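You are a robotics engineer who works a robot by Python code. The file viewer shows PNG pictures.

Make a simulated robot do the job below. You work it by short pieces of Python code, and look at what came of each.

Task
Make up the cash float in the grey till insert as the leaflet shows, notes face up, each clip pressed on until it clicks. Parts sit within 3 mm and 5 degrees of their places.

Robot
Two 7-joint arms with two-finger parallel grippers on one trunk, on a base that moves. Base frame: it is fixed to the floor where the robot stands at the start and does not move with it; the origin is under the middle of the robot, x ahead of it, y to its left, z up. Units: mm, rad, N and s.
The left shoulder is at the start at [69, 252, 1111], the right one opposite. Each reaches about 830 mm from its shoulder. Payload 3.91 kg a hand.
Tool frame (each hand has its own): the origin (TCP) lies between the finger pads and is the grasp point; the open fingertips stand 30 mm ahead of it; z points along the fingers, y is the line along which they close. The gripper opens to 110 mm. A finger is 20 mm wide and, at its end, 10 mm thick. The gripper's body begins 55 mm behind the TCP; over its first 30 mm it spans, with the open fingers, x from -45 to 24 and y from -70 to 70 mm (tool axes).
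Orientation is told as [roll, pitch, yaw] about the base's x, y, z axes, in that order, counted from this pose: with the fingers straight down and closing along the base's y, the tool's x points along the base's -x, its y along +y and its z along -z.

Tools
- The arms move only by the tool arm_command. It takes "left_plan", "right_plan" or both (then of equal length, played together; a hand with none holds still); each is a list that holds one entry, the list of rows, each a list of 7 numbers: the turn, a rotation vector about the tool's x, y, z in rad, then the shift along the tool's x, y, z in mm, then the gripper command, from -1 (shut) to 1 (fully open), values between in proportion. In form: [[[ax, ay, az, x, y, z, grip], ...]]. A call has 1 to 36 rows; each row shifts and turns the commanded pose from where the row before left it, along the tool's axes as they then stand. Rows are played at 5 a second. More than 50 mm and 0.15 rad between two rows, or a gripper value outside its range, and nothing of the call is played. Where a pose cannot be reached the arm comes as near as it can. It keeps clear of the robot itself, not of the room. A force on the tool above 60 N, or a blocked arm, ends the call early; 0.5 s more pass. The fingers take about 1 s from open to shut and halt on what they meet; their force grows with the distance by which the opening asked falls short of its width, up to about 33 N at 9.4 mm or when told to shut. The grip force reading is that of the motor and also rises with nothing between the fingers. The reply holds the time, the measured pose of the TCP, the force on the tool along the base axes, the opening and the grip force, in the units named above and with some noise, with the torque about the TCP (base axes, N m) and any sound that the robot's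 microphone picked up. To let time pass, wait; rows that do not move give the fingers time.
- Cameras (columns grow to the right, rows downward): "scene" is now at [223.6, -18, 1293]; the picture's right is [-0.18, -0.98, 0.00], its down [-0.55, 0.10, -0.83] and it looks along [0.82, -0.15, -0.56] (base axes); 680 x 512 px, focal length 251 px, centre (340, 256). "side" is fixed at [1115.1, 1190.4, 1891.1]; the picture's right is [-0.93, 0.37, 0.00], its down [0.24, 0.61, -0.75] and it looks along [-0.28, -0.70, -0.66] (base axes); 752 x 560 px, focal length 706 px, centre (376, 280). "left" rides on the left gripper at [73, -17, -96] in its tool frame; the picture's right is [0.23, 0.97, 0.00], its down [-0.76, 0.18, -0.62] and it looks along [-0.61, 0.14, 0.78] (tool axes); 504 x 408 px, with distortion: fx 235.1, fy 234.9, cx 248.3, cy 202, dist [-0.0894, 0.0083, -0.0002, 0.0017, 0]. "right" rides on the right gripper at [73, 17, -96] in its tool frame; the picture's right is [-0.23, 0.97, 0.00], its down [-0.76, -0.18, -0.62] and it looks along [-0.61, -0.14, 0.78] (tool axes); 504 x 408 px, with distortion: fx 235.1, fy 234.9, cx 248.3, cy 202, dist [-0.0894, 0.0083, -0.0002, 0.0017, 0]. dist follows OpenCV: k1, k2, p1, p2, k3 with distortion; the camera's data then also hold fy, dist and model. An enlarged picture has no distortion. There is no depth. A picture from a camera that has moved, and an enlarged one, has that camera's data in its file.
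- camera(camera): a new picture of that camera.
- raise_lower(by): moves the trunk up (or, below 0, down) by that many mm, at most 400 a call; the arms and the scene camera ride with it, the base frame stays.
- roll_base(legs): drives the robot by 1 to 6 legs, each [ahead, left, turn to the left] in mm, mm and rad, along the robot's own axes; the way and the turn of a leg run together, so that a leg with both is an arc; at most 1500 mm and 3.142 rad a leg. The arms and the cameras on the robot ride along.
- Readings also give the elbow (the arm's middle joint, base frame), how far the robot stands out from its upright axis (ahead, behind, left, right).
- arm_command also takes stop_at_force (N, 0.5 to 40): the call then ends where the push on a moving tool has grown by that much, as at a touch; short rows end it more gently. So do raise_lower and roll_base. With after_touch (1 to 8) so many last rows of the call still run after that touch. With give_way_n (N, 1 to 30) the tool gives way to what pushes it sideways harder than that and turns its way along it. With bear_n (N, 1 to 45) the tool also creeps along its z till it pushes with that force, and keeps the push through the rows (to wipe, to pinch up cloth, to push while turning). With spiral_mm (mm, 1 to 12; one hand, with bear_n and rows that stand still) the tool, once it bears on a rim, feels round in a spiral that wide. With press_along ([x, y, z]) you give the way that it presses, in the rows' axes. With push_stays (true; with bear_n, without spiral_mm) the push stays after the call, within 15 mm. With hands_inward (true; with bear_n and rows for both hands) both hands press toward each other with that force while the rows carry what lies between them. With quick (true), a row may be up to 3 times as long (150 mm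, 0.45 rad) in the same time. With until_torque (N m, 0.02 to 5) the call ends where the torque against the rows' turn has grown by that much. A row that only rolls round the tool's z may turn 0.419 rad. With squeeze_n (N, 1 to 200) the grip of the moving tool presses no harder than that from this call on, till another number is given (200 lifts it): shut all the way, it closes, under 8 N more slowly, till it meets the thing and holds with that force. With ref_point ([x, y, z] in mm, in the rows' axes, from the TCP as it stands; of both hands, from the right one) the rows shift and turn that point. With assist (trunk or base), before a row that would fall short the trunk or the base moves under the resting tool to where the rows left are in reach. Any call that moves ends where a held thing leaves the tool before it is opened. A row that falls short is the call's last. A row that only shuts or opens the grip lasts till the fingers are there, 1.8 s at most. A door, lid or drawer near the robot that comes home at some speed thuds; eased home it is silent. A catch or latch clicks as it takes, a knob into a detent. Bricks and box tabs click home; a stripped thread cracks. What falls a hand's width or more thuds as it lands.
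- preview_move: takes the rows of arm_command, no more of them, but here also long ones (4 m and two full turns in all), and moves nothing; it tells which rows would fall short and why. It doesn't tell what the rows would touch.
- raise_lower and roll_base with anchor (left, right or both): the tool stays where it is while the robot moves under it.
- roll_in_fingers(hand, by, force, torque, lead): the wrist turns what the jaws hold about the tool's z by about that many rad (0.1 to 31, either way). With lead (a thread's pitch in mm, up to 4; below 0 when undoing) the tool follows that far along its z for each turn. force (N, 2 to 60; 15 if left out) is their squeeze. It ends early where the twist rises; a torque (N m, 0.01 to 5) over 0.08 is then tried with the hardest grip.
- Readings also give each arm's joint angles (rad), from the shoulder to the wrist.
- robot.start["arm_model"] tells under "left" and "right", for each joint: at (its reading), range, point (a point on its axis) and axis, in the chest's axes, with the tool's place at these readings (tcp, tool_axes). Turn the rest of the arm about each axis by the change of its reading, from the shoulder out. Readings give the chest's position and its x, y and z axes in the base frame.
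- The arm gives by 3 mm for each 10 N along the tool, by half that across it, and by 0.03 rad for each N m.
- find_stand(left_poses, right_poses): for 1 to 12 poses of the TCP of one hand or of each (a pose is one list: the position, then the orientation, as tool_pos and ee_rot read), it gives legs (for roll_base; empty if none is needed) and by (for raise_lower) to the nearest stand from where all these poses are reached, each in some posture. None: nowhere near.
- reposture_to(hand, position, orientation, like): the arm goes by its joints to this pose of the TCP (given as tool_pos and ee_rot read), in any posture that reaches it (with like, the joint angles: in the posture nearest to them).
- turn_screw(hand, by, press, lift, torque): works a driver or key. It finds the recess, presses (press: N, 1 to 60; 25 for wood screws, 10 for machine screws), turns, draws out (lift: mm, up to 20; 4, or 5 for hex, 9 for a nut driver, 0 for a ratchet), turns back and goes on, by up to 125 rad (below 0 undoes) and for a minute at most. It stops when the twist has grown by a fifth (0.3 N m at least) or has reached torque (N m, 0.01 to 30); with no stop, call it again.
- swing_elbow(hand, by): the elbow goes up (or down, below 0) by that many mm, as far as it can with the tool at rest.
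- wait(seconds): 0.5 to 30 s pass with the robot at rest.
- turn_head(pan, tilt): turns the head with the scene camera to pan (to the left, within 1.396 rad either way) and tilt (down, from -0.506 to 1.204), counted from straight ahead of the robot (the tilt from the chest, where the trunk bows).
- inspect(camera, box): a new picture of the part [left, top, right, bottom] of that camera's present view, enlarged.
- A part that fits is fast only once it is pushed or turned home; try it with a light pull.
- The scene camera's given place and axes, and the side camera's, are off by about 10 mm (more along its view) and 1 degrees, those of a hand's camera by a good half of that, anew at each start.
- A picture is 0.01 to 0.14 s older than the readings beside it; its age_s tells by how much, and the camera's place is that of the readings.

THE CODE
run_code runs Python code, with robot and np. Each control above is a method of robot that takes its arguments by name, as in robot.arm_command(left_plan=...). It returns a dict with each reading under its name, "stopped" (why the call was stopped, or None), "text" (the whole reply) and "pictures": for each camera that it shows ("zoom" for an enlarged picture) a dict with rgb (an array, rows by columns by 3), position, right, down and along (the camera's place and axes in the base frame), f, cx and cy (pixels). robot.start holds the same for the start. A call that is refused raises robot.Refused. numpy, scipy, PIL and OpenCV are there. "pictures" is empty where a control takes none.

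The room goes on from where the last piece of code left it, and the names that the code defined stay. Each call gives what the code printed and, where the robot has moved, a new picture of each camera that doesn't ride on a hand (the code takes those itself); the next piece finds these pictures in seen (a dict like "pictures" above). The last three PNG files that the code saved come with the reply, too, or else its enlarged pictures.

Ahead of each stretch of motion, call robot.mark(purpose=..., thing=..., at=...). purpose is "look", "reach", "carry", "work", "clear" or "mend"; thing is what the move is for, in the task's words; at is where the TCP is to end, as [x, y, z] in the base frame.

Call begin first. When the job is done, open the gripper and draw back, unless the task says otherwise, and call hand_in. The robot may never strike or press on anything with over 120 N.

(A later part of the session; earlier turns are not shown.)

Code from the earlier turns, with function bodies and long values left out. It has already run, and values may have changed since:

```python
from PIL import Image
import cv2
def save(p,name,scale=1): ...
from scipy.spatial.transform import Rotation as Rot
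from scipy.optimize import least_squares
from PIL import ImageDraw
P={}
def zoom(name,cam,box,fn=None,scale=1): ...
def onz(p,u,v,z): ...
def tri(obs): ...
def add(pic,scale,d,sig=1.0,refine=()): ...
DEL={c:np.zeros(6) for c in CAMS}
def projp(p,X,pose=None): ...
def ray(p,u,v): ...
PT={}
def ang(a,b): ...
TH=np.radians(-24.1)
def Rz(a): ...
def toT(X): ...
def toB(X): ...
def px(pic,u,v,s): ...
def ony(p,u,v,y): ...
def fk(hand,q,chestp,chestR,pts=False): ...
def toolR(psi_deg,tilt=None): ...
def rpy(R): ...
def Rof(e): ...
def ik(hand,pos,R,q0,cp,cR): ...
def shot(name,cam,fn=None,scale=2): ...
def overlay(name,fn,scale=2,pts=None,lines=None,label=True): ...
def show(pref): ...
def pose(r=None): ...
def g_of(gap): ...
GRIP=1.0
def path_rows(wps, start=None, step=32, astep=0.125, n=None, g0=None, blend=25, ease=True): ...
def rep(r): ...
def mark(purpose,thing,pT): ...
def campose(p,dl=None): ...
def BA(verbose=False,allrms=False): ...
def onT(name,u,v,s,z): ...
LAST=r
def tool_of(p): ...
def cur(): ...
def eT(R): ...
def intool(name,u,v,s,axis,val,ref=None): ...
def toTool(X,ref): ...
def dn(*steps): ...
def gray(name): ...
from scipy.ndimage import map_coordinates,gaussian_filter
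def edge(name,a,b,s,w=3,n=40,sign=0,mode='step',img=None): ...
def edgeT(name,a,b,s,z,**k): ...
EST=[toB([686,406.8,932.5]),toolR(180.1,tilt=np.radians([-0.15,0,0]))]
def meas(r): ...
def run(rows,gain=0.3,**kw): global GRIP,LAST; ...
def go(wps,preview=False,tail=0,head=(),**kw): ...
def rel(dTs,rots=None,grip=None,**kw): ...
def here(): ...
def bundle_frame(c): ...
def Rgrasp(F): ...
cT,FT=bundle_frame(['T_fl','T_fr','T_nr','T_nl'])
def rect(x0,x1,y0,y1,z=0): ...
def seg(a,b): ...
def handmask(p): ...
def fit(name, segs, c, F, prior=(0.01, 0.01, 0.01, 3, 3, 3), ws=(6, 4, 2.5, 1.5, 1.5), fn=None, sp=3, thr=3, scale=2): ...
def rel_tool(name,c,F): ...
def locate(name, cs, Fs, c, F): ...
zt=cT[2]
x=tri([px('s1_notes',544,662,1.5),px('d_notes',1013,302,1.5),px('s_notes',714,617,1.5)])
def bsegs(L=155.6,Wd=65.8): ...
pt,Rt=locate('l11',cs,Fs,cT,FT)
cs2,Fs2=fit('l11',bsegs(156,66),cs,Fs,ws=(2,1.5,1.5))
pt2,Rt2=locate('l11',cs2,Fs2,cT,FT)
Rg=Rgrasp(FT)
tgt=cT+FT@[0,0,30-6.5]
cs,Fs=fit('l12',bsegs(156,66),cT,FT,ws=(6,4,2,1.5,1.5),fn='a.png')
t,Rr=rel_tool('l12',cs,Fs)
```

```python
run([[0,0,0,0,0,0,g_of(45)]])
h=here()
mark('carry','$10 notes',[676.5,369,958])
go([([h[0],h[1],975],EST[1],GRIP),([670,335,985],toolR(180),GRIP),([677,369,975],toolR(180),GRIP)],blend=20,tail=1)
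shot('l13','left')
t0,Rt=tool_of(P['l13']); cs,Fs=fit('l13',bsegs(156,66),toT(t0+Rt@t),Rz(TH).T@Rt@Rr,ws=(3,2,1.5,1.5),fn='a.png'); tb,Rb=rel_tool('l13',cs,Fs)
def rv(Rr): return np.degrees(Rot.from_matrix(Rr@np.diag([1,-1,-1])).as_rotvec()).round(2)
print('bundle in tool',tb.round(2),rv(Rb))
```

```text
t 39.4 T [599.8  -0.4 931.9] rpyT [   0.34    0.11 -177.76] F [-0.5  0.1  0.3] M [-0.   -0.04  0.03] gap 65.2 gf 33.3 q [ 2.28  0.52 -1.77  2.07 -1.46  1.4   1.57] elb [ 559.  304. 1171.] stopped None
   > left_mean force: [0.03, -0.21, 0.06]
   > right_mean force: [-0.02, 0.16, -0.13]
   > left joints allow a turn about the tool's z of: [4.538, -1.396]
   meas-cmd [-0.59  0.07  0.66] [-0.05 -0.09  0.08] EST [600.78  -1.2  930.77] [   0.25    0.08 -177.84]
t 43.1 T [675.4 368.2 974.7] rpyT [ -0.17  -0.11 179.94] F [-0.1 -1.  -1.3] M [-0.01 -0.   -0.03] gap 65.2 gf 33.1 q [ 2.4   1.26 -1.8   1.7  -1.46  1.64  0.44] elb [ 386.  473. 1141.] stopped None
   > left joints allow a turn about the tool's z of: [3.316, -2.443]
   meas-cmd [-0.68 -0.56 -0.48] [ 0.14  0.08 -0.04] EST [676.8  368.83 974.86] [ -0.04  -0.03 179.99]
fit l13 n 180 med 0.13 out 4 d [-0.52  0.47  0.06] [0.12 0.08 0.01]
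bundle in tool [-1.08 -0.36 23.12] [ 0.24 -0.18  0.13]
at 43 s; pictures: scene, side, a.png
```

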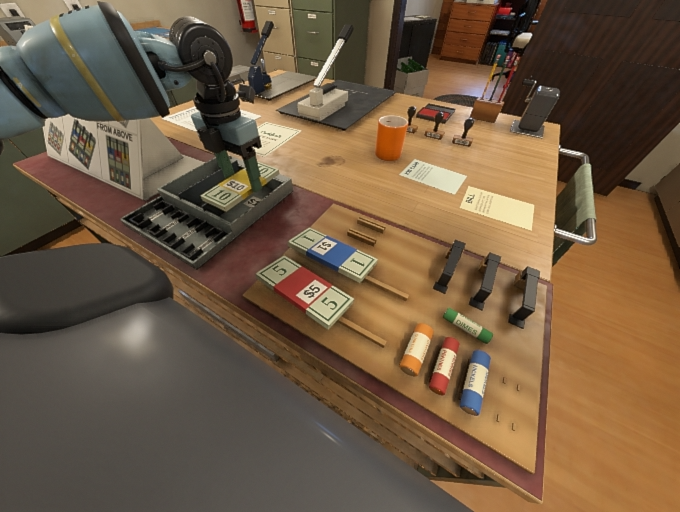

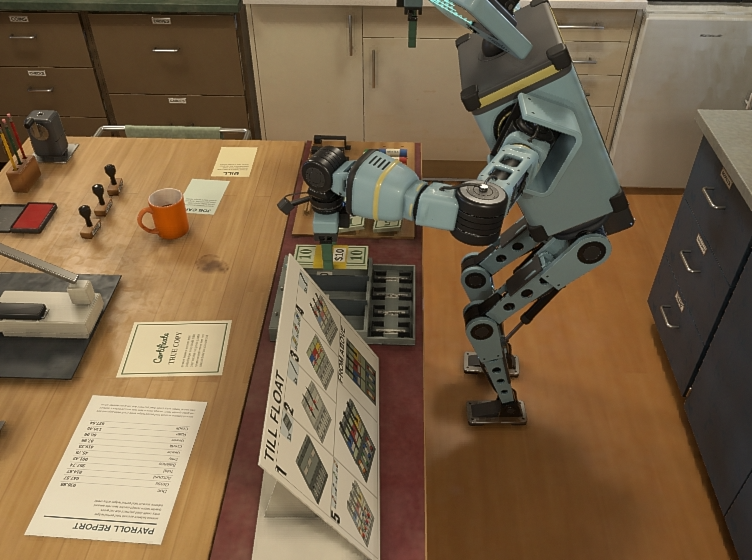

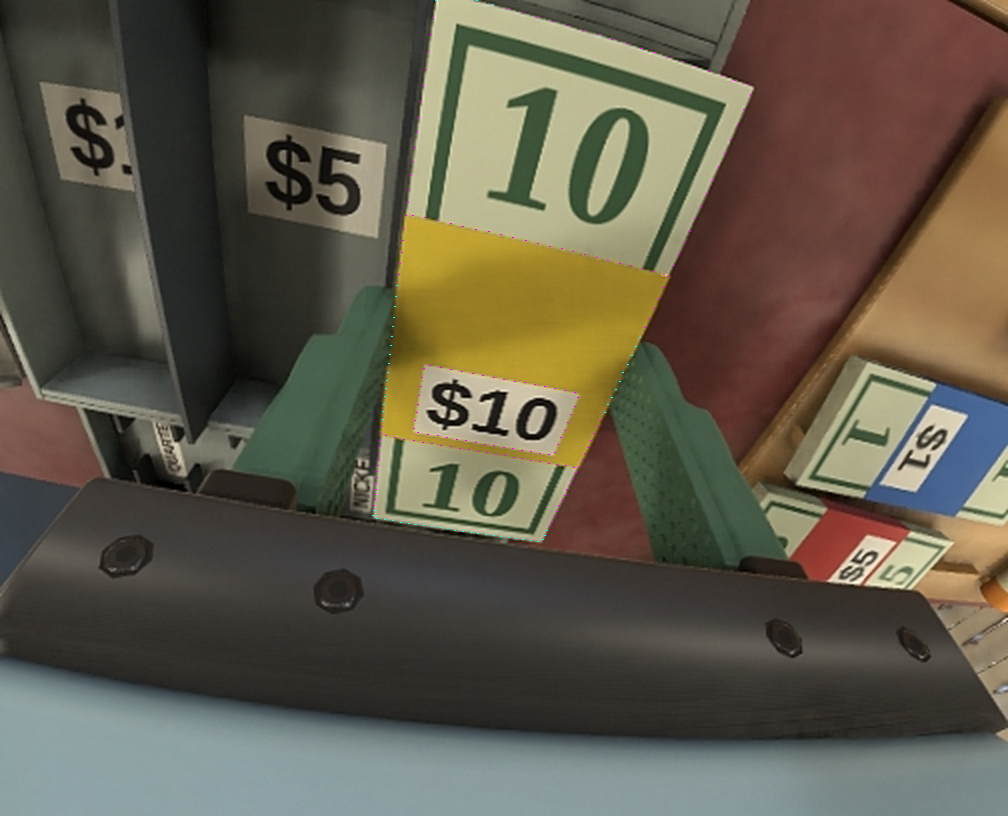

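```python
cI=np.array([676.1,444.4,883.6]); FI=np.eye(3); HW=31.4
lab=lambda i: rect(0,34,75.3*i-25,75.3*i+25,0.1)
s_all=lab(1)+lab(0)+lab(-1)+seg((-85,114.9,HW),(100,114.9,HW))+seg((-85,-114.9,HW),(100,-114.9,HW))+seg((104.8,-110,HW),(104.8,0,HW))+seg((-87.6,45,HW),(-87.6,110,HW))
c4,F4=fit('l4',s_all,cI,FI,ws=(2,1.5,1.5),fn='b.png')
s13=lab(0)+seg((0,100.3,.1),(34,100.3,.1))+seg((0,100.3,.1),(0,72,.1))+seg((34,100.3,.1),(34,70,.1))+seg((-85,114.9,HW),(-20,114.9,HW))+seg((82,-114.9,HW),(100,-114.9,HW))+seg((-87.6,45,HW),(-87.6,110,HW))
cs,Fs=fit('l13',s13,cI,FI,ws=(4,2.5,1.5,1.5),fn='a.png')
pt,Rt=locate('l13',cs,Fs,cI,FI); print(toT(pt).round(2),eT(Rt))
print('bundle centre in insert',(toT(pt+Rt@tb)-cI).round(2),np.degrees(Rot.from_matrix(Rz(TH).T@Rt@Rb).as_rotvec()).round(2))
zoom('l13a','left',[270,0,390,97],'c.png',2)
```

```text
fit l4 n 271 med 0.12 out 0 d [0.17 0.44 0.66] [ 0.15  0.1  -0.29]
fit l13 n 118 med 0.12 out 1 d [2.19 0.51 0.19] [-0.27  0.24 -0.09]
[674.75 367.75 973.78] [  -0.38    0.19 -179.94]
bundle centre in insert [ -2.35 -76.14  67.06] [ 0.62 -0.01 -0.07]
at 43 s; pictures: b.png, a.png, c.png
```

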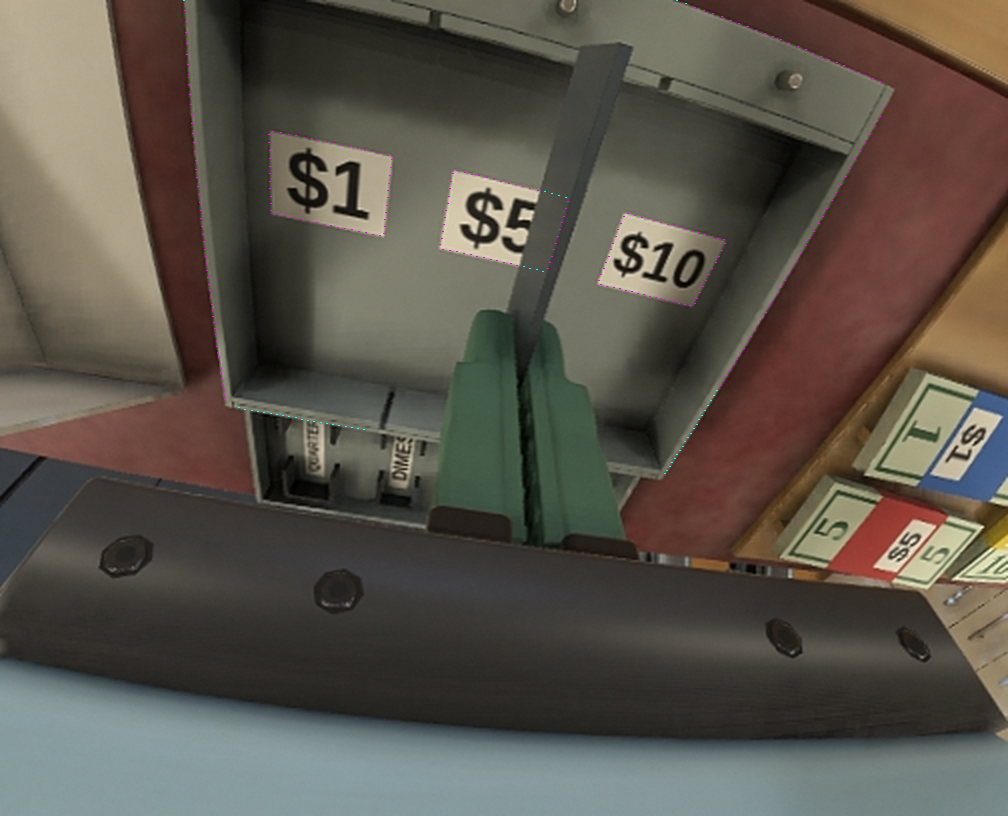

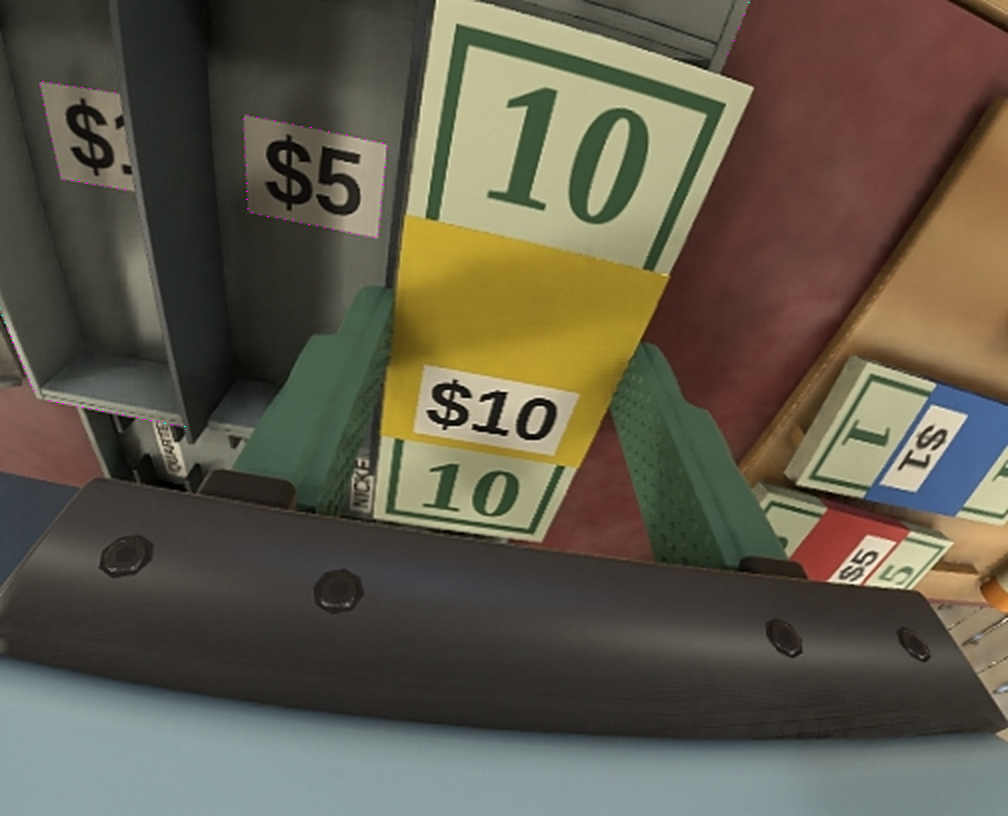

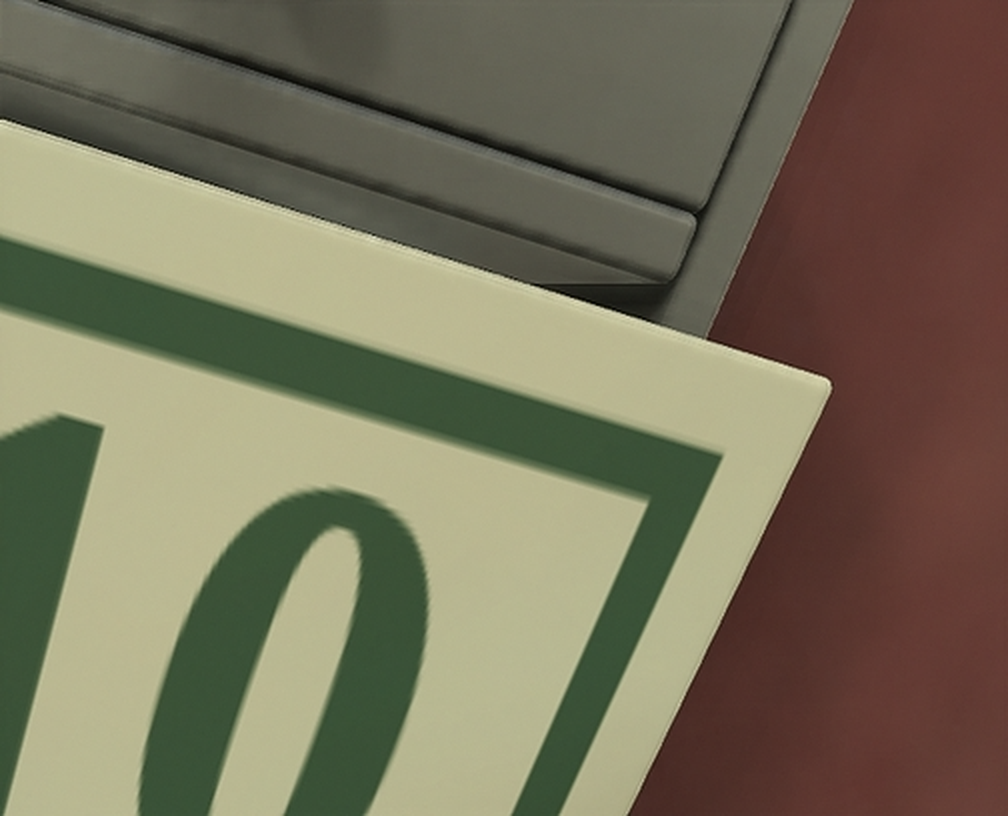

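```python
EST[0],EST[1]=pt,Rt
def place_pose(c,F,t,Rr):
    Rt=Rz(TH)@F@Rr.T; return toT(toB(c)-Rt@t),Rt
pp,Rp=place_pose(cI+[0,-75.35,0],np.eye(3),tb,Rb); pp[2]=958.2; print(pp,eT(Rp))
mark('carry','$10 notes',pp)
go([(pp+[0,0,8],Rp,GRIP),(pp,Rp,GRIP)],step=4,blend=2,stop_at_force=3,tail=1)
shot('l14','left')
cs,Fs=fit('l14',lab(0)+seg((0,100.3,.1),(34,100.3,.1))+seg((82,-114.9,HW),(100,-114.9,HW))+seg((-87.6,45,HW),(-87.6,110,HW)),cI+[1.5,0,0],FI,ws=(4,2.5,1.5,1.5),fn='a.png')
pt,Rt=locate('l14',cs,Fs,cI,FI); print(toT(pt).round(2),eT(Rt))
print('bundle centre in insert',(toT(pt+Rt@tb)-cI).round(2),np.degrees(Rot.from_matrix(Rz(TH).T@Rt@Rb).as_rotvec()).round(2))
zoom('s14a','scene',[170,150,300,247],'b.png',1.5)
```

```text
[677.10658519 368.79146635 958.2       ] [   0.24    0.18 -179.87]
t 44.6 T [678.9 369.7 959.1] rpyT [   0.57    0.34 -179.83] F [-0.2 -0.2 -1.3] M [ 0.   -0.01  0.01] gap 65.2 gf 32.8 q [ 2.37  1.26 -1.81  1.7  -1.47  1.59  0.44] elb [ 386.  473. 1140.] stopped None
   > left joints allow a turn about the tool's z of: [3.316, -2.443]
   meas-cmd [1.5  1.29 1.58] [-0.24 -0.13  0.02] EST [677.56 369.18 958.68] [   0.31    0.22 -179.86]
fit l14 n 91 med 0.11 out 3 d [0.02 0.68 1.35] [-0.24  0.27 -0.08]
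[676.56 369.42 958.81] [   0.15    0.54 -179.78]
bundle centre in insert [ -0.4  -74.69  52.07] [ 0.1  -0.37  0.09]
at 45 s; pictures: scene, side, a.png, b.png
```

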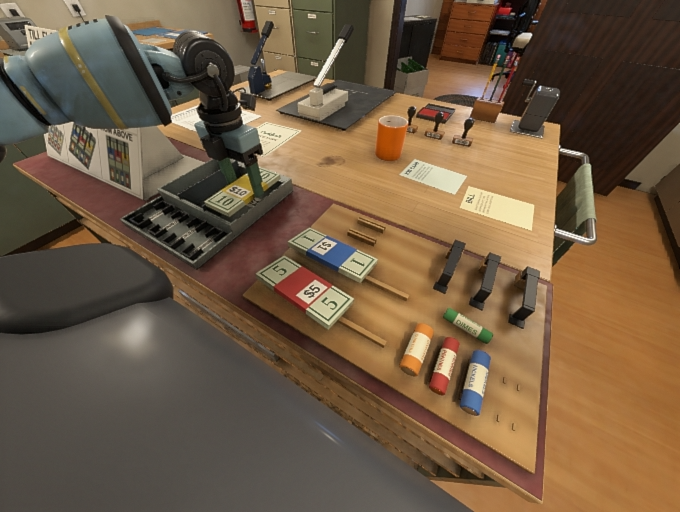

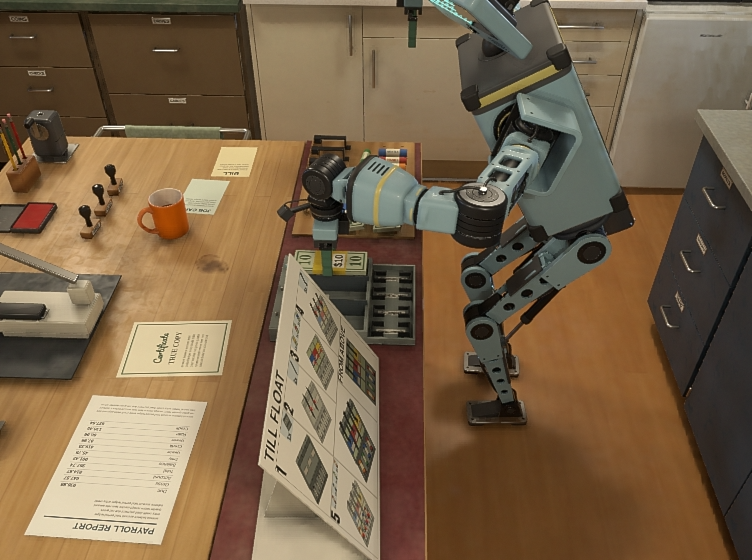

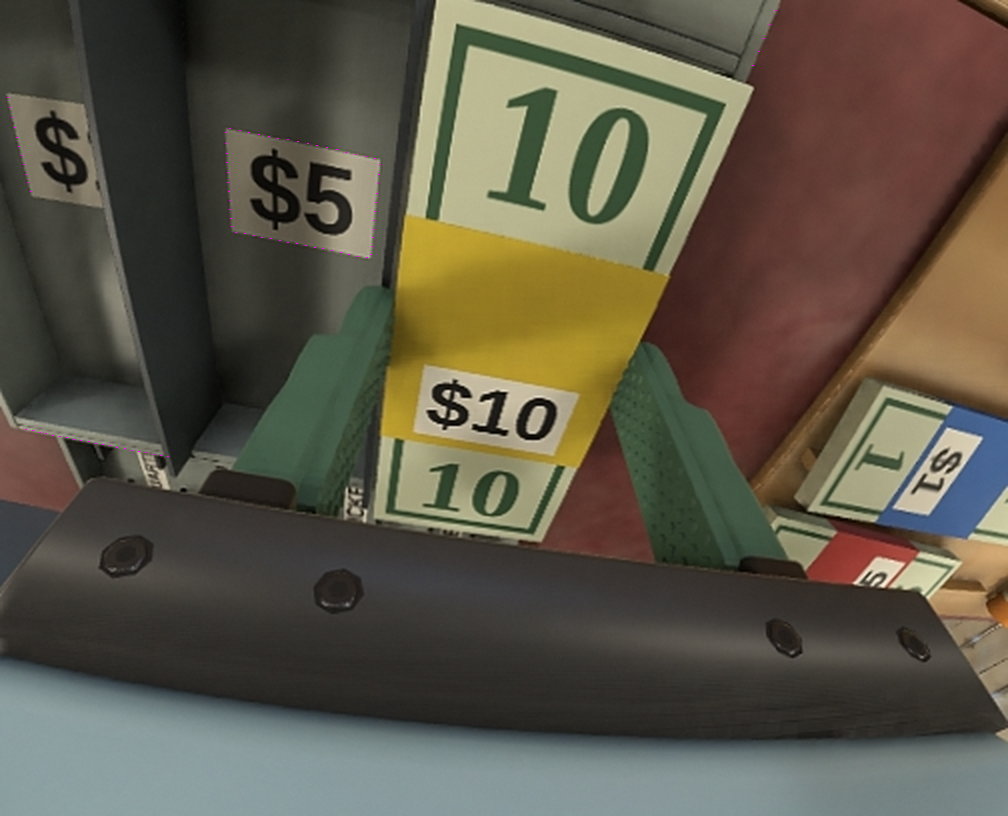

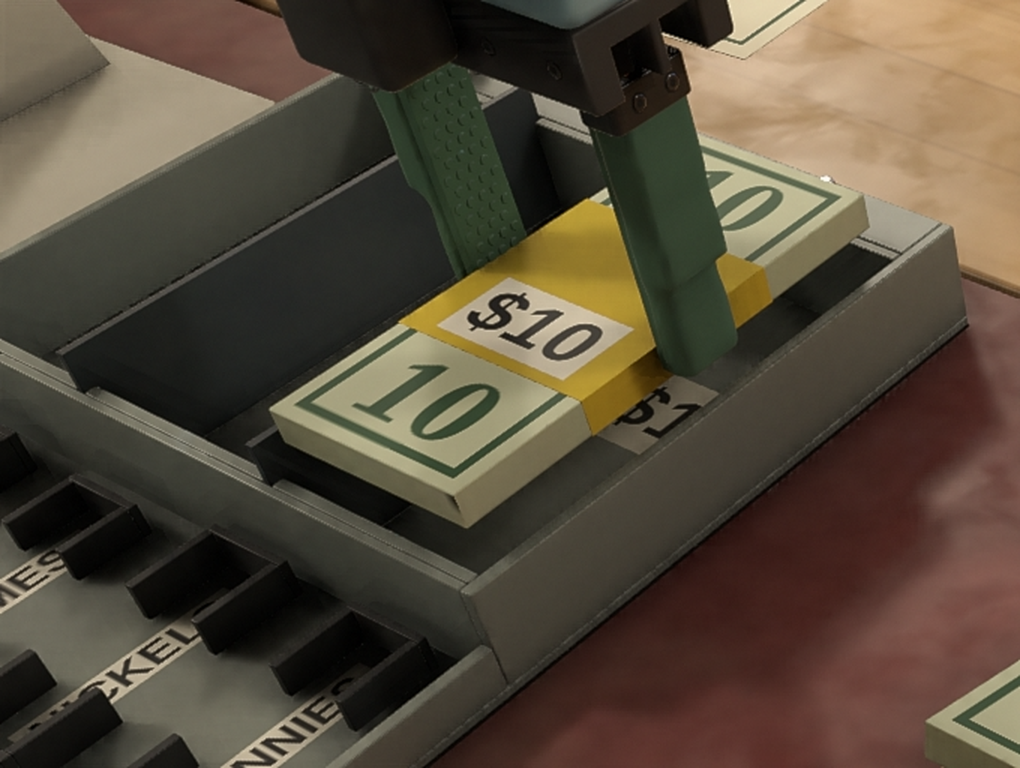

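```python
EST[0],EST[1]=pt,Rt
rel([[0.3,-0.4,-1.0],[0,0,0]],stop_at_force=3)
mark('clear','$10 notes',here())
run([[0,0,0,0,0,0,g_of(78)]])
shot('l15','left')
cs,Fs=fit('l15',lab(0)+seg((0,100.3,.1),(34,100.3,.1))+seg((-80,-114.9,HW),(100,-114.9,HW))+seg((-87.6,45,HW),(-87.6,110,HW)),cI+[1.5,0,0],FI,ws=(4,2.5,1.5,1.5))
cb,Fb=fit('l15',bsegs(156,66),cs+Fs@[0,-75.35,11],Fs,prior=(.02,.02,.03,3,3,2),ws=(6,4,2.5,1.5,1.5),fn='a.png')
print('bundle in insert',(Fs.T@(cb-cs)).round(2),np.degrees(Rot.from_matrix(Fs.T@Fb).as_rotvec()).round(2))
```

```text
t 45.4 T [678.3 369.1 959.2] rpyT [   0.69   -0.29 -179.94] F [ 0.   0.  -0.5] M [-0.02  0.04  0.01] gap 65.2 gf 32.6 q [ 2.37  1.26 -1.81  1.69 -1.47  1.59  0.43] elb [ 389.  471. 1139.] stopped None
   > left joints allow a turn about the tool's z of: [3.316, -2.443]
   meas-cmd [1.97 0.23 0.8 ] [-0.57  0.72 -0.09] EST [677.45 369.09 958.05] [   0.32    0.33 -179.81]
t 46.0 T [678.4 369.1 959.3] rpyT [   0.69   -0.17 -179.83] F [ 0.2 -1.4 -0.1] M [-0.01 -0.01  0.05] gap 78.1 gf 0.0 q [ 2.37  1.26 -1.81  1.69 -1.47  1.59  0.43] elb [ 389.  471. 1139.] stopped None
   > left_mean force: [-0.08, -0.11, -0.42]
   > right_mean force: [-0.35, -0.06, -0.04]
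   > left joints allow a turn about the tool's z of: [3.316, -2.443]
   meas-cmd [1.52 0.09 0.65] [-0.41  0.44 -0.  ] EST [677.91 369.11 958.24] [   0.44    0.2  -179.81]
fit l15 n 136 med 0.12 out 1 d [ 0.23  0.14 -0.33] [-0.09  0.21 -0.27]
fit l15 n 238 med 0.13 out 1 d [ 1.02 -0.08 -0.83] [-0.01 -0.28  0.21]
bundle in insert [  1.02 -75.43  10.17] [-0.01 -0.28  0.21]
at 46 s; pictures: scene, side, a.png
```

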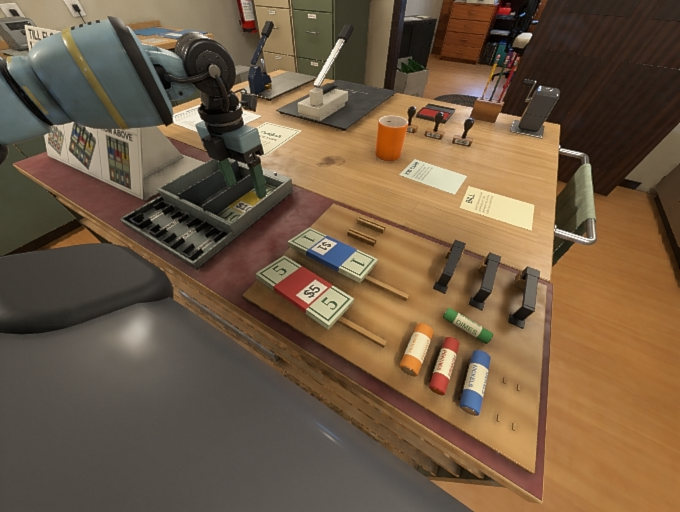

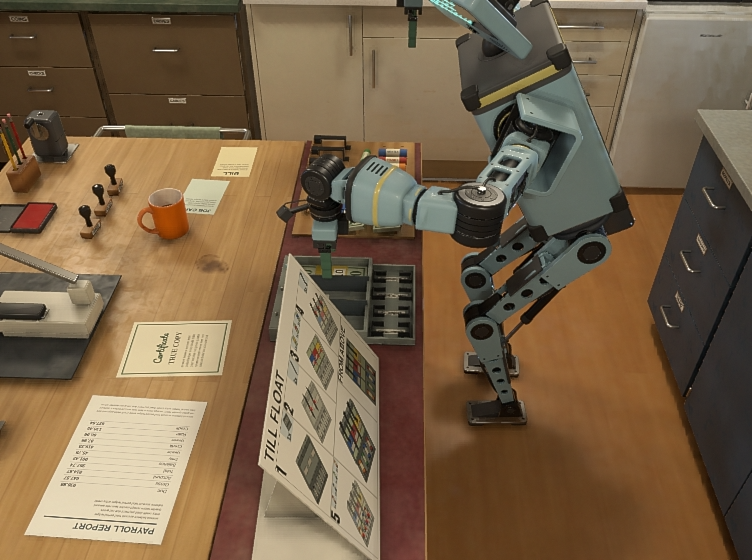

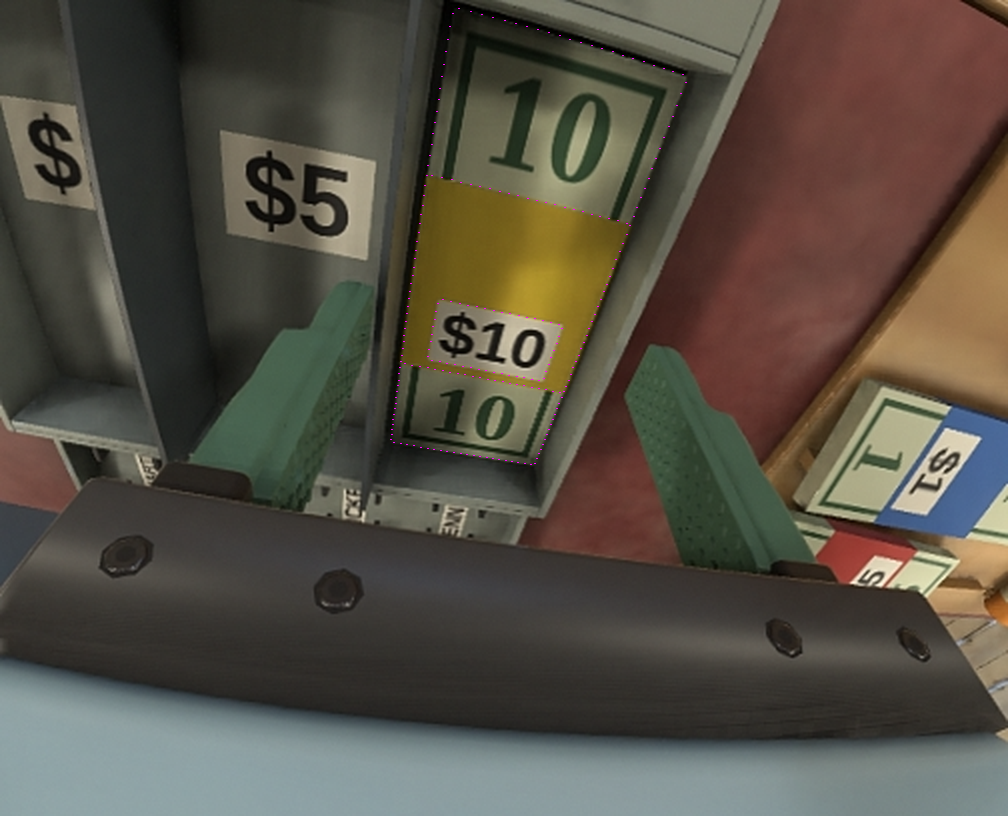

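```python
print('finger step',intool('l2f',100,348,2,0,10.5),intool('l2f',29,349,2,0,10.5),intool('l2f',160,145,2,0,10.5))
pt,Rt=locate('l15',cs,Fs,cI,FI); EST[0],EST[1]=pt,Rt
B10=(Fs.T@(cb-cs),Fs.T@Fb)
cO,FO=bundle_frame(['O_b','O_c','O_d','O_a']); cF,FF=bundle_frame(['F_d','F_a','F_b','F_c'])
print(cO.round(1),FO.round(3),eT(Rgrasp(FO)));print(cF.round(1),FF.round(3),eT(Rgrasp(FF)))
h=here(); Rg=Rgrasp(FO); hv=cO+FO@[0,0,62]
mark('reach','$1 notes',cO+FO@[0,0,24])
go([(h+[0,0,22],EST[1],g_of(78)),((hv+[0,40,18]),Rg,g_of(76)),(hv,Rg,g_of(76))],blend=20,tail=1)
shot('l16','left')
cs,Fs=fit('l16',bsegs(156,66),cO,FO,prior=(.02,.02,.02,3,3,3),ws=(6,4,2.5,1.5,1.5),fn='a.png'); t,Rr=rel_tool('l16',cs,Fs); print('bundle in tool',t.round(2),rv(Rr))
```

```text
finger step [ 10.5  -23.22   2.64] [ 10.5  -26.86   1.21] [ 10.5  -22.43  27.71]
size 155.48 65.74
size 155.53 65.34
[643.5 129.1 905.5] [[-0.032  0.973  0.227]
 [-0.999 -0.033  0.   ]
 [ 0.008 -0.227  0.974]] [13.09  0.43 88.15]
[552.8 127.8 905.9] [[ 0.1   -0.975  0.199]
 [ 0.995  0.102 -0.001]
 [-0.019  0.198  0.98 ]] [-11.45  -1.09 -95.75]
t 49.8 T [657.3 129.5 967.2] rpyT [13.29  0.11 87.98] F [ 0.6  0.3 -0.4] M [0.01 0.04 0.03] gap 76.4 gf 0.0 q [ 2.24  0.77 -1.69  1.8  -1.25  1.67 -0.58] elb [ 516.  374. 1159.] stopped None
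   > left joints allow a turn about the tool's z of: [2.443, -3.84]
   meas-cmd [-0.09  0.06  0.5 ] [ 0.24  0.19 -0.16] EST [657.55 129.12 966.01] [13.16  0.36 88.11]
fit l16 n 234 med 0.12 out 0 d [ 0.95  1.07 -1.02] [ 0.07 -0.13 -0.05]
bundle in tool [ 0.87 -1.14 62.7 ] [ 0.28  0.31 -0.06]
at 50 s; pictures: scene, side, a.png
```

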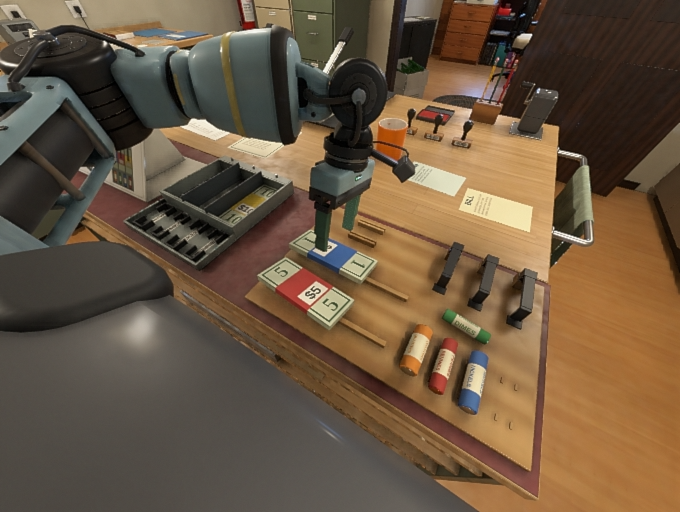

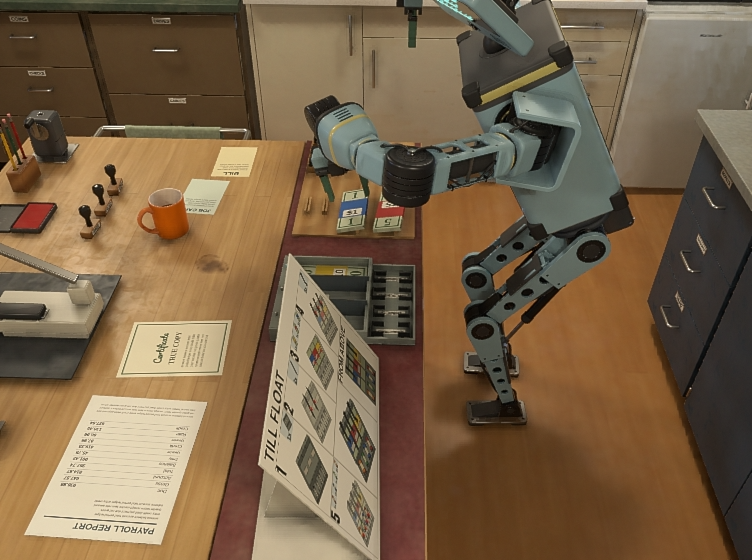

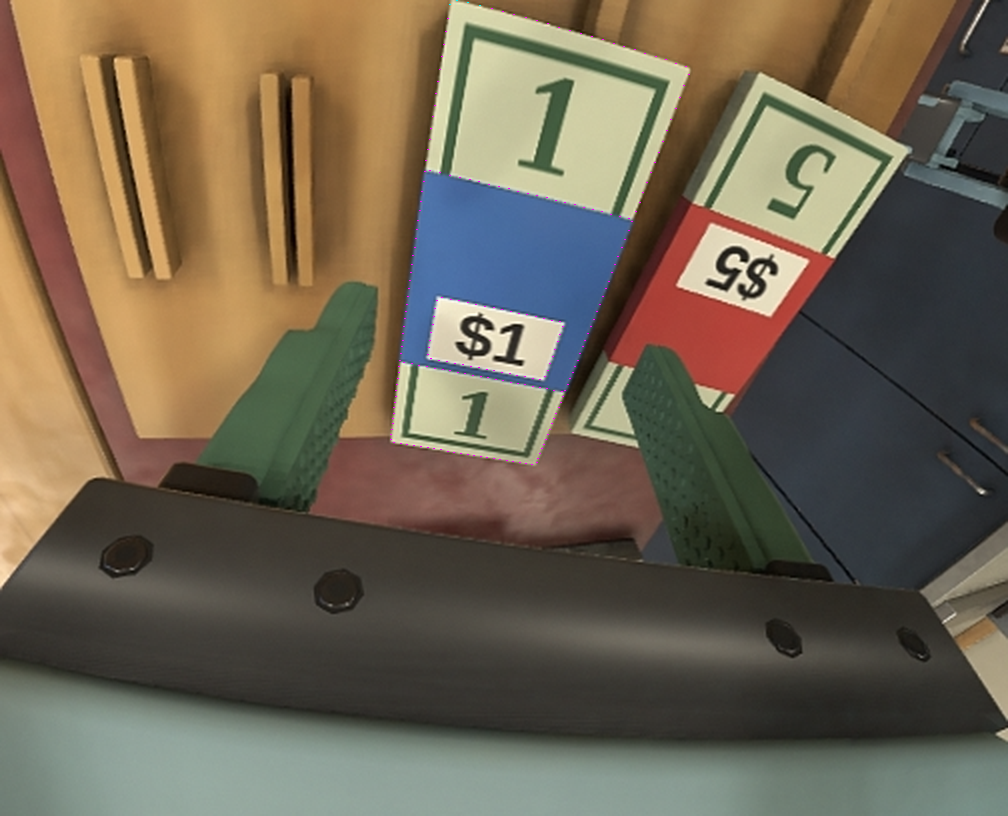

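```python
pt,Rt=locate('l16',cs,Fs,cO,FO); EST[0],EST[1]=pt,Rt
tgt=cO+FO@[0.3,0,30-6.4]
mark('reach','$1 notes',tgt)
go([(tgt+FO@[0,0,10],Rg,g_of(74)),(tgt,Rg,g_of(73))],step=9,blend=5,tail=1)
run([[0,0,0,0,0,0,g_of(45)]])
shot('l17','left'); t0,Rt=tool_of(P['l17'])
cs,Fs=fit('l17',bsegs(156,66),toT(t0+Rt@[0,0,23.5]),Rz(TH).T@Rt@np.diag([1,-1,-1]),prior=(.02,.02,.02,3,3,3),ws=(4,2.5,1.5,1.5)); tb,Rb=rel_tool('l17',cs,Fs); print('bundle in tool',tb.round(2),rv(Rb))
print('leaflet foot',onT('l4',185,386,2,881),onT('l4',103,0,2,881))
zoom('s17','scene',[20,20,190,200],'a.png',1.5)
```

```text
t 51.5 T [648.5 127.4 929.7] rpyT [12.95  0.57 88.04] F [-1.1  0.2 -0.3] M [0.   0.   0.02] gap 73.4 gf 0.1 q [ 2.18  0.79 -1.71  1.84 -1.32  1.6  -0.56] elb [ 513.  380. 1138.] stopped None
   > left joints allow a turn about the tool's z of: [2.443, -3.665]
   meas-cmd [ 0.27 -1.09  0.33] [-0.21 -0.11 -0.11] EST [648.94 128.47 928.56] [13.06  0.5  88.12]
t 52.1 T [648.5 127.4 929.7] rpyT [13.12  0.74 88.04] F [ 0.1 -0.5 -0.1] M [-0.02 -0.04  0.01] gap 65.2 gf 33.4 q [ 2.18  0.79 -1.71  1.84 -1.32  1.6  -0.56] elb [ 513.  380. 1132.] stopped None
   > left_mean force: [0.27, 0.17, 0.26]
   > right_mean force: [0.04, -0.04, 0.44]
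   > left joints allow a turn about the tool's z of: [2.443, -3.665]
   meas-cmd [ 0.18 -0.74  0.21] [-0.24  0.   -0.07] EST [648.99 128.25 928.62] [13.06  0.57 88.1 ]
fit l17 n 182 med 0.13 out 4 d [-0.24  0.35 -0.4 ] [-0.02  0.23  0.1 ]
bundle in tool [-0.24 -0.35 23.9 ] [-0.02 -0.23 -0.1 ]
leaflet foot [566.39 602.36 881.  ] [746.89 611.03 881.  ]
at 52 s; pictures: scene, side, a.png
```

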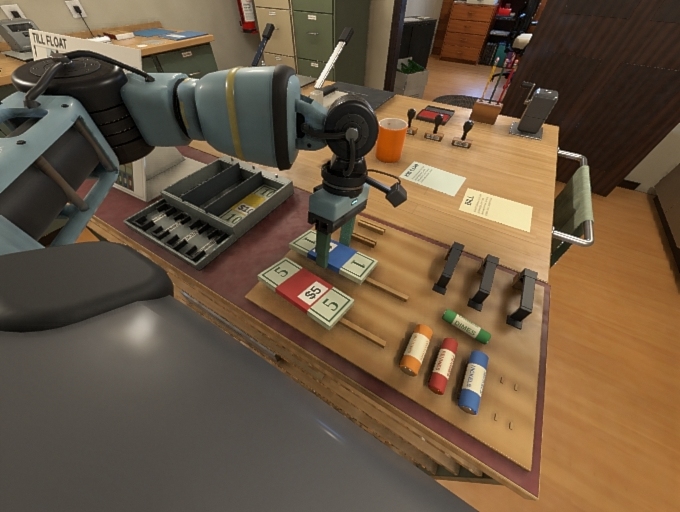

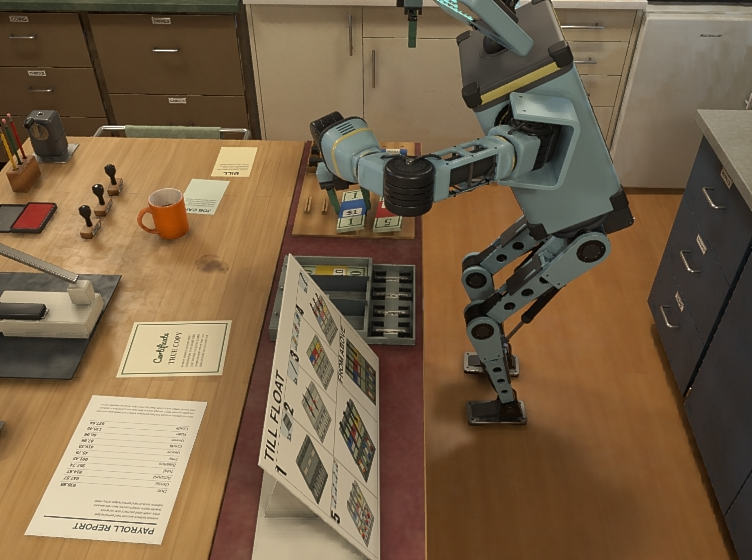

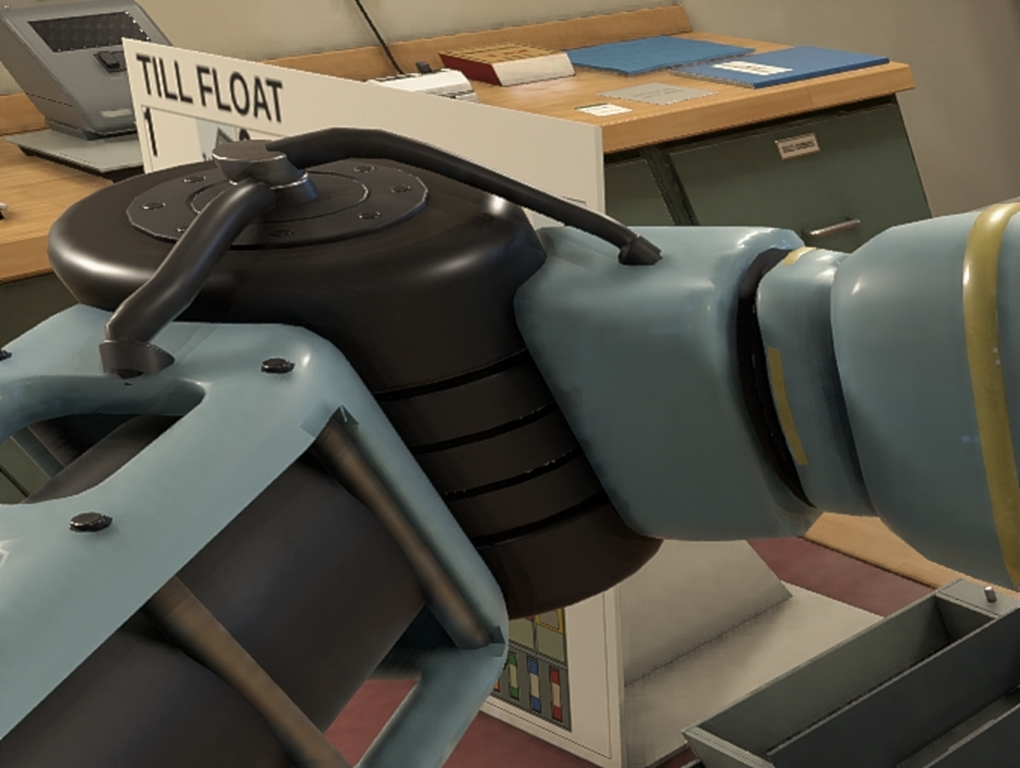

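```python
x=tri([px('s17',600,126,1.5),px('d_leaf',432,37,1.5)]);print('leaflet top corner',toT(x[0]),x[1])
h=here(); pp,Rp=place_pose(cI+[0,75.35,0],np.eye(3),tb,Rb); pp[2]=975
mark('carry','$1 notes',[pp[0],pp[1],958])
go([(h+FO@[0,0,20]+[0,0,22],EST[1],GRIP),([672,440,988],Rp,GRIP),(pp+[0,-8,8],Rp,GRIP),(pp,Rp,GRIP)],blend=20,tail=1)
shot('l18','left'); t0,Rt=tool_of(P['l18'])
cs,Fs=fit('l18',bsegs(156,66),toT(t0+Rt@tb),Rz(TH).T@Rt@Rb,ws=(3,2,1.5,1.5)); tb,Rb=rel_tool('l18',cs,Fs); print('bundle in tool',tb.round(2),rv(Rb))
def placed(B,segs): return [(B[0]+B[1]@a,B[0]+B[1]@b) for a,b in segs]
s18=lab(0)+seg((-80,-114.9,HW),(100,-114.9,HW))+seg((84,114.9,HW),(100,114.9,HW))+seg((104.8,-110,HW),(104.8,0,HW))
cs,Fs=fit('l18',s18,cI+[1.5,0,0],FI,ws=(4,2.5,1.5,1.5),fn='a.png')
pt,Rt=locate('l18',cs,Fs,cI,FI); print(toT(pt).round(2),eT(Rt))
print('bundle centre in insert',(toT(pt+Rt@tb)-cI).round(2),np.degrees(Rot.from_matrix(Rz(TH).T@Rt@Rb).as_rotvec()).round(2))
```

```text
leaflet top corner [ 715.87736246  606.91694812 1143.8       ] [0.9, 0.9]
t 56.3 T [677.7 519.8 975.1] rpyT [  0.23   0.4  179.54] F [-0.3  0.4 -0.1] M [ 0.02 -0.01 -0.01] gap 65.2 gf 32.7 q [ 2.38  1.31 -1.8   1.27 -1.51  1.64 -0.05] elb [ 369.  479. 1139.] stopped None
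   > left joints allow a turn about the tool's z of: [2.967, -2.967]
   meas-cmd [ 1.39  0.38 -0.54] [-0.26 -0.22 -0.43] EST [676.66 519.5  974.84] [  0.05   0.3  179.77]
fit l18 n 182 med 0.13 out 2 d [-0.    0.    0.04] [-0.03 -0.03 -0.03]
bundle in tool [-0.24 -0.36 23.86] [-0.06 -0.2  -0.07]
fit l18 n 96 med 0.03 out 4 d [-0.33  0.1  -0.55] [-0.26 -0.04 -0.3 ]
[676.06 519.19 974.7 ] [ -0.02   0.47 179.7 ]
bundle centre in insert [-0.08 75.15 67.24] [-0.04 -0.27 -0.23]
at 56 s; pictures: scene, side, a.png
```

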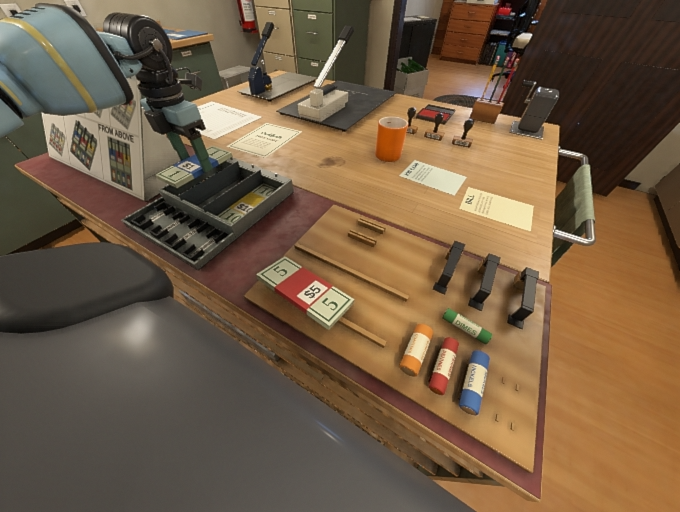

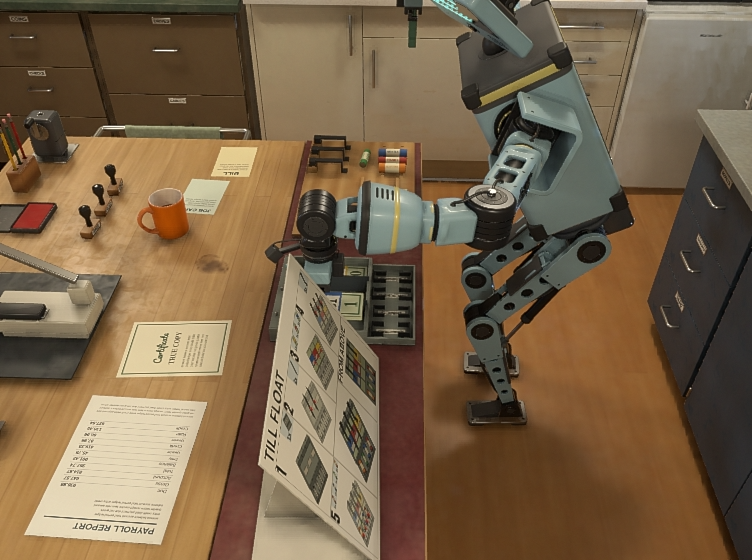

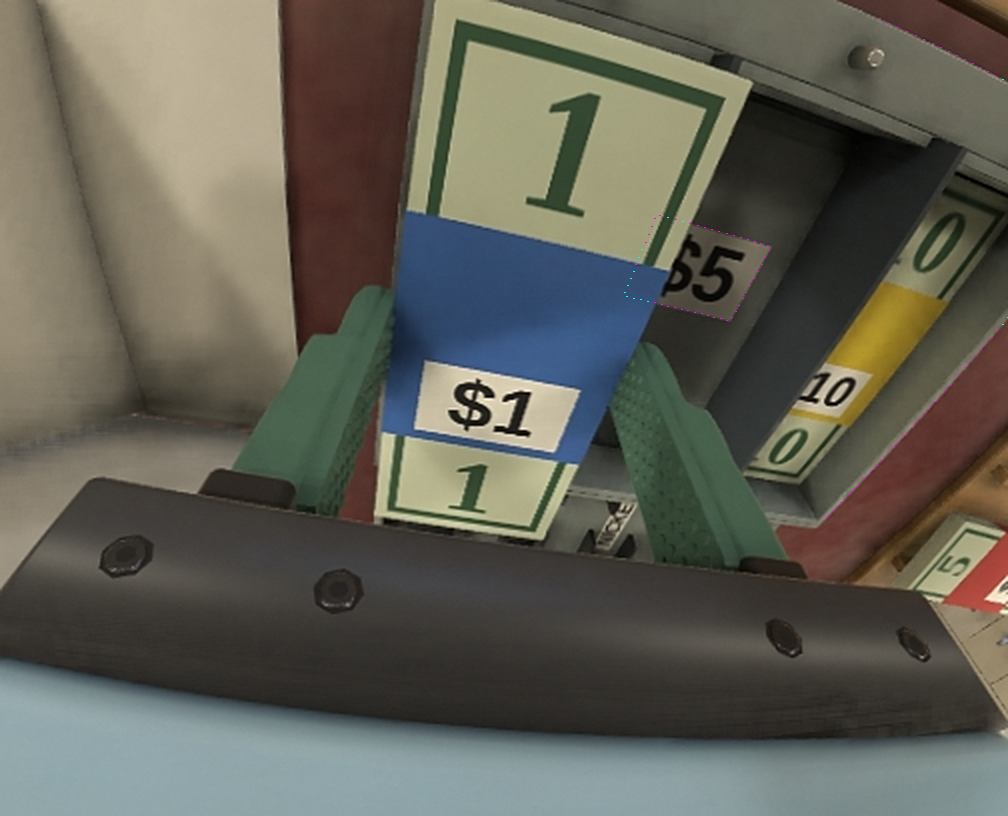

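```python
def inI(name,u,v,s,z,cs,Fs):
    o,d=ray(*px(name,u,v,s)); o=Fs.T@(toT(o)-cs); d=Fs.T@toT(d); return (o+d*(z-o[2])/d[2]).round(2)
print('div1 end',inI('l18',729,55,2,43.2,cs,Fs),'pin2',inI('l18',875,57,2,39.4,cs,Fs),'left wall',inI('l18',406,200,2,HW,cs,Fs),inI('l18',424,5,2,HW,cs,Fs))
EST[0],EST[1]=pt,Rt
pp,Rp=place_pose(cI+[-0.3,75.35,0],np.eye(3),tb,Rb); pp[2]=957.8
r=go([(pp+[0,0,8],Rp,GRIP),(pp,Rp,GRIP)],step=4,blend=2,stop_at_force=3,tail=1)
if r and not r['stopped']:
    mark('clear','$1 notes',here())
    run([[0,0,0,0,0,0,g_of(78)]])
    shot('l19','left')
    cs,Fs=fit('l19',seg((0,-25,.1),(34,-25,.1))+seg((0,-25,.1),(0,0,.1))+seg((34,-25,.1),(34,0,.1))+seg((-80,-114.9,HW),(100,-114.9,HW))+seg((-80,114.9,HW),(100,114.9,HW))+seg((104.8,-110,HW),(104.8,0,HW))+seg((-87.6,45,HW),(-87.6,110,HW)),cI+[1,0,0],FI,ws=(4,2.5,1.5,1.5),fn='b.png')
    cb,Fb=fit('l19',bsegs(156,66),cs+Fs@[0,75.35,10.5],Fs,prior=(.02,.02,.03,3,3,2),ws=(6,4,2.5,1.5,1.5),fn='a.png')
    print('bundle in insert',(Fs.T@(cb-cs)).round(2),np.degrees(Rot.from_matrix(Fs.T@Fb).as_rotvec()).round(2))
    import os; os.remove('b.png')
```

```text
div1 end [83.42 39.27 43.2 ] pin2 [95.03 -0.12 39.4 ] left wall [ 27.08 112.9   31.4 ] [ 76.53 114.73  31.4 ]
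t 57.9 T [677.7 519.7 958.4] rpyT [   0.11    0.11 -180.  ] F [-0.1  0.3  0.4] M [-0.03 -0.   -0.04] gap 65.2 gf 33.5 q [ 2.34  1.31 -1.8   1.28 -1.51  1.61 -0.04] elb [ 368.  478. 1136.] stopped None
   > left joints allow a turn about the tool's z of: [2.967, -2.967]
   meas-cmd [ 1.62  0.58 -0.18] [-0.19  0.07  0.09] EST [676.44 519.54 957.75] [ -0.     0.18 179.95]
t 58.5 T [677.6 519.8 958.5] rpyT [   0.17    0.11 -180.  ] F [0.8 0.2 0.5] M [-0.   -0.02 -0.03] gap 78.1 gf 0.0 q [ 2.34  1.31 -1.8   1.28 -1.51  1.61 -0.04] elb [ 368.  478. 1136.] stopped None
   > left_mean force: [0.02, -0.18, 0.49]
   > right_mean force: [-0.18, 0.22, -0.05]
   > left joints allow a turn about the tool's z of: [2.967, -2.967]
   meas-cmd [ 1.12  0.51 -0.07] [-0.19  0.04  0.07] EST [676.78 519.7  957.73] [  0.06   0.17 179.97]
fit l19 n 128 med 0.12 out 2 d [ 0.57  0.42 -0.66] [-0.06  0.17 -0.15]
fit l19 n 227 med 0.23 out 19 d [-0.09  1.51  0.98] [-0.36 -0.95  0.  ]
bundle in insert [-0.09 76.86 11.48] [-0.36 -0.95  0.  ]
at 59 s; pictures: scene, side, a.png
```

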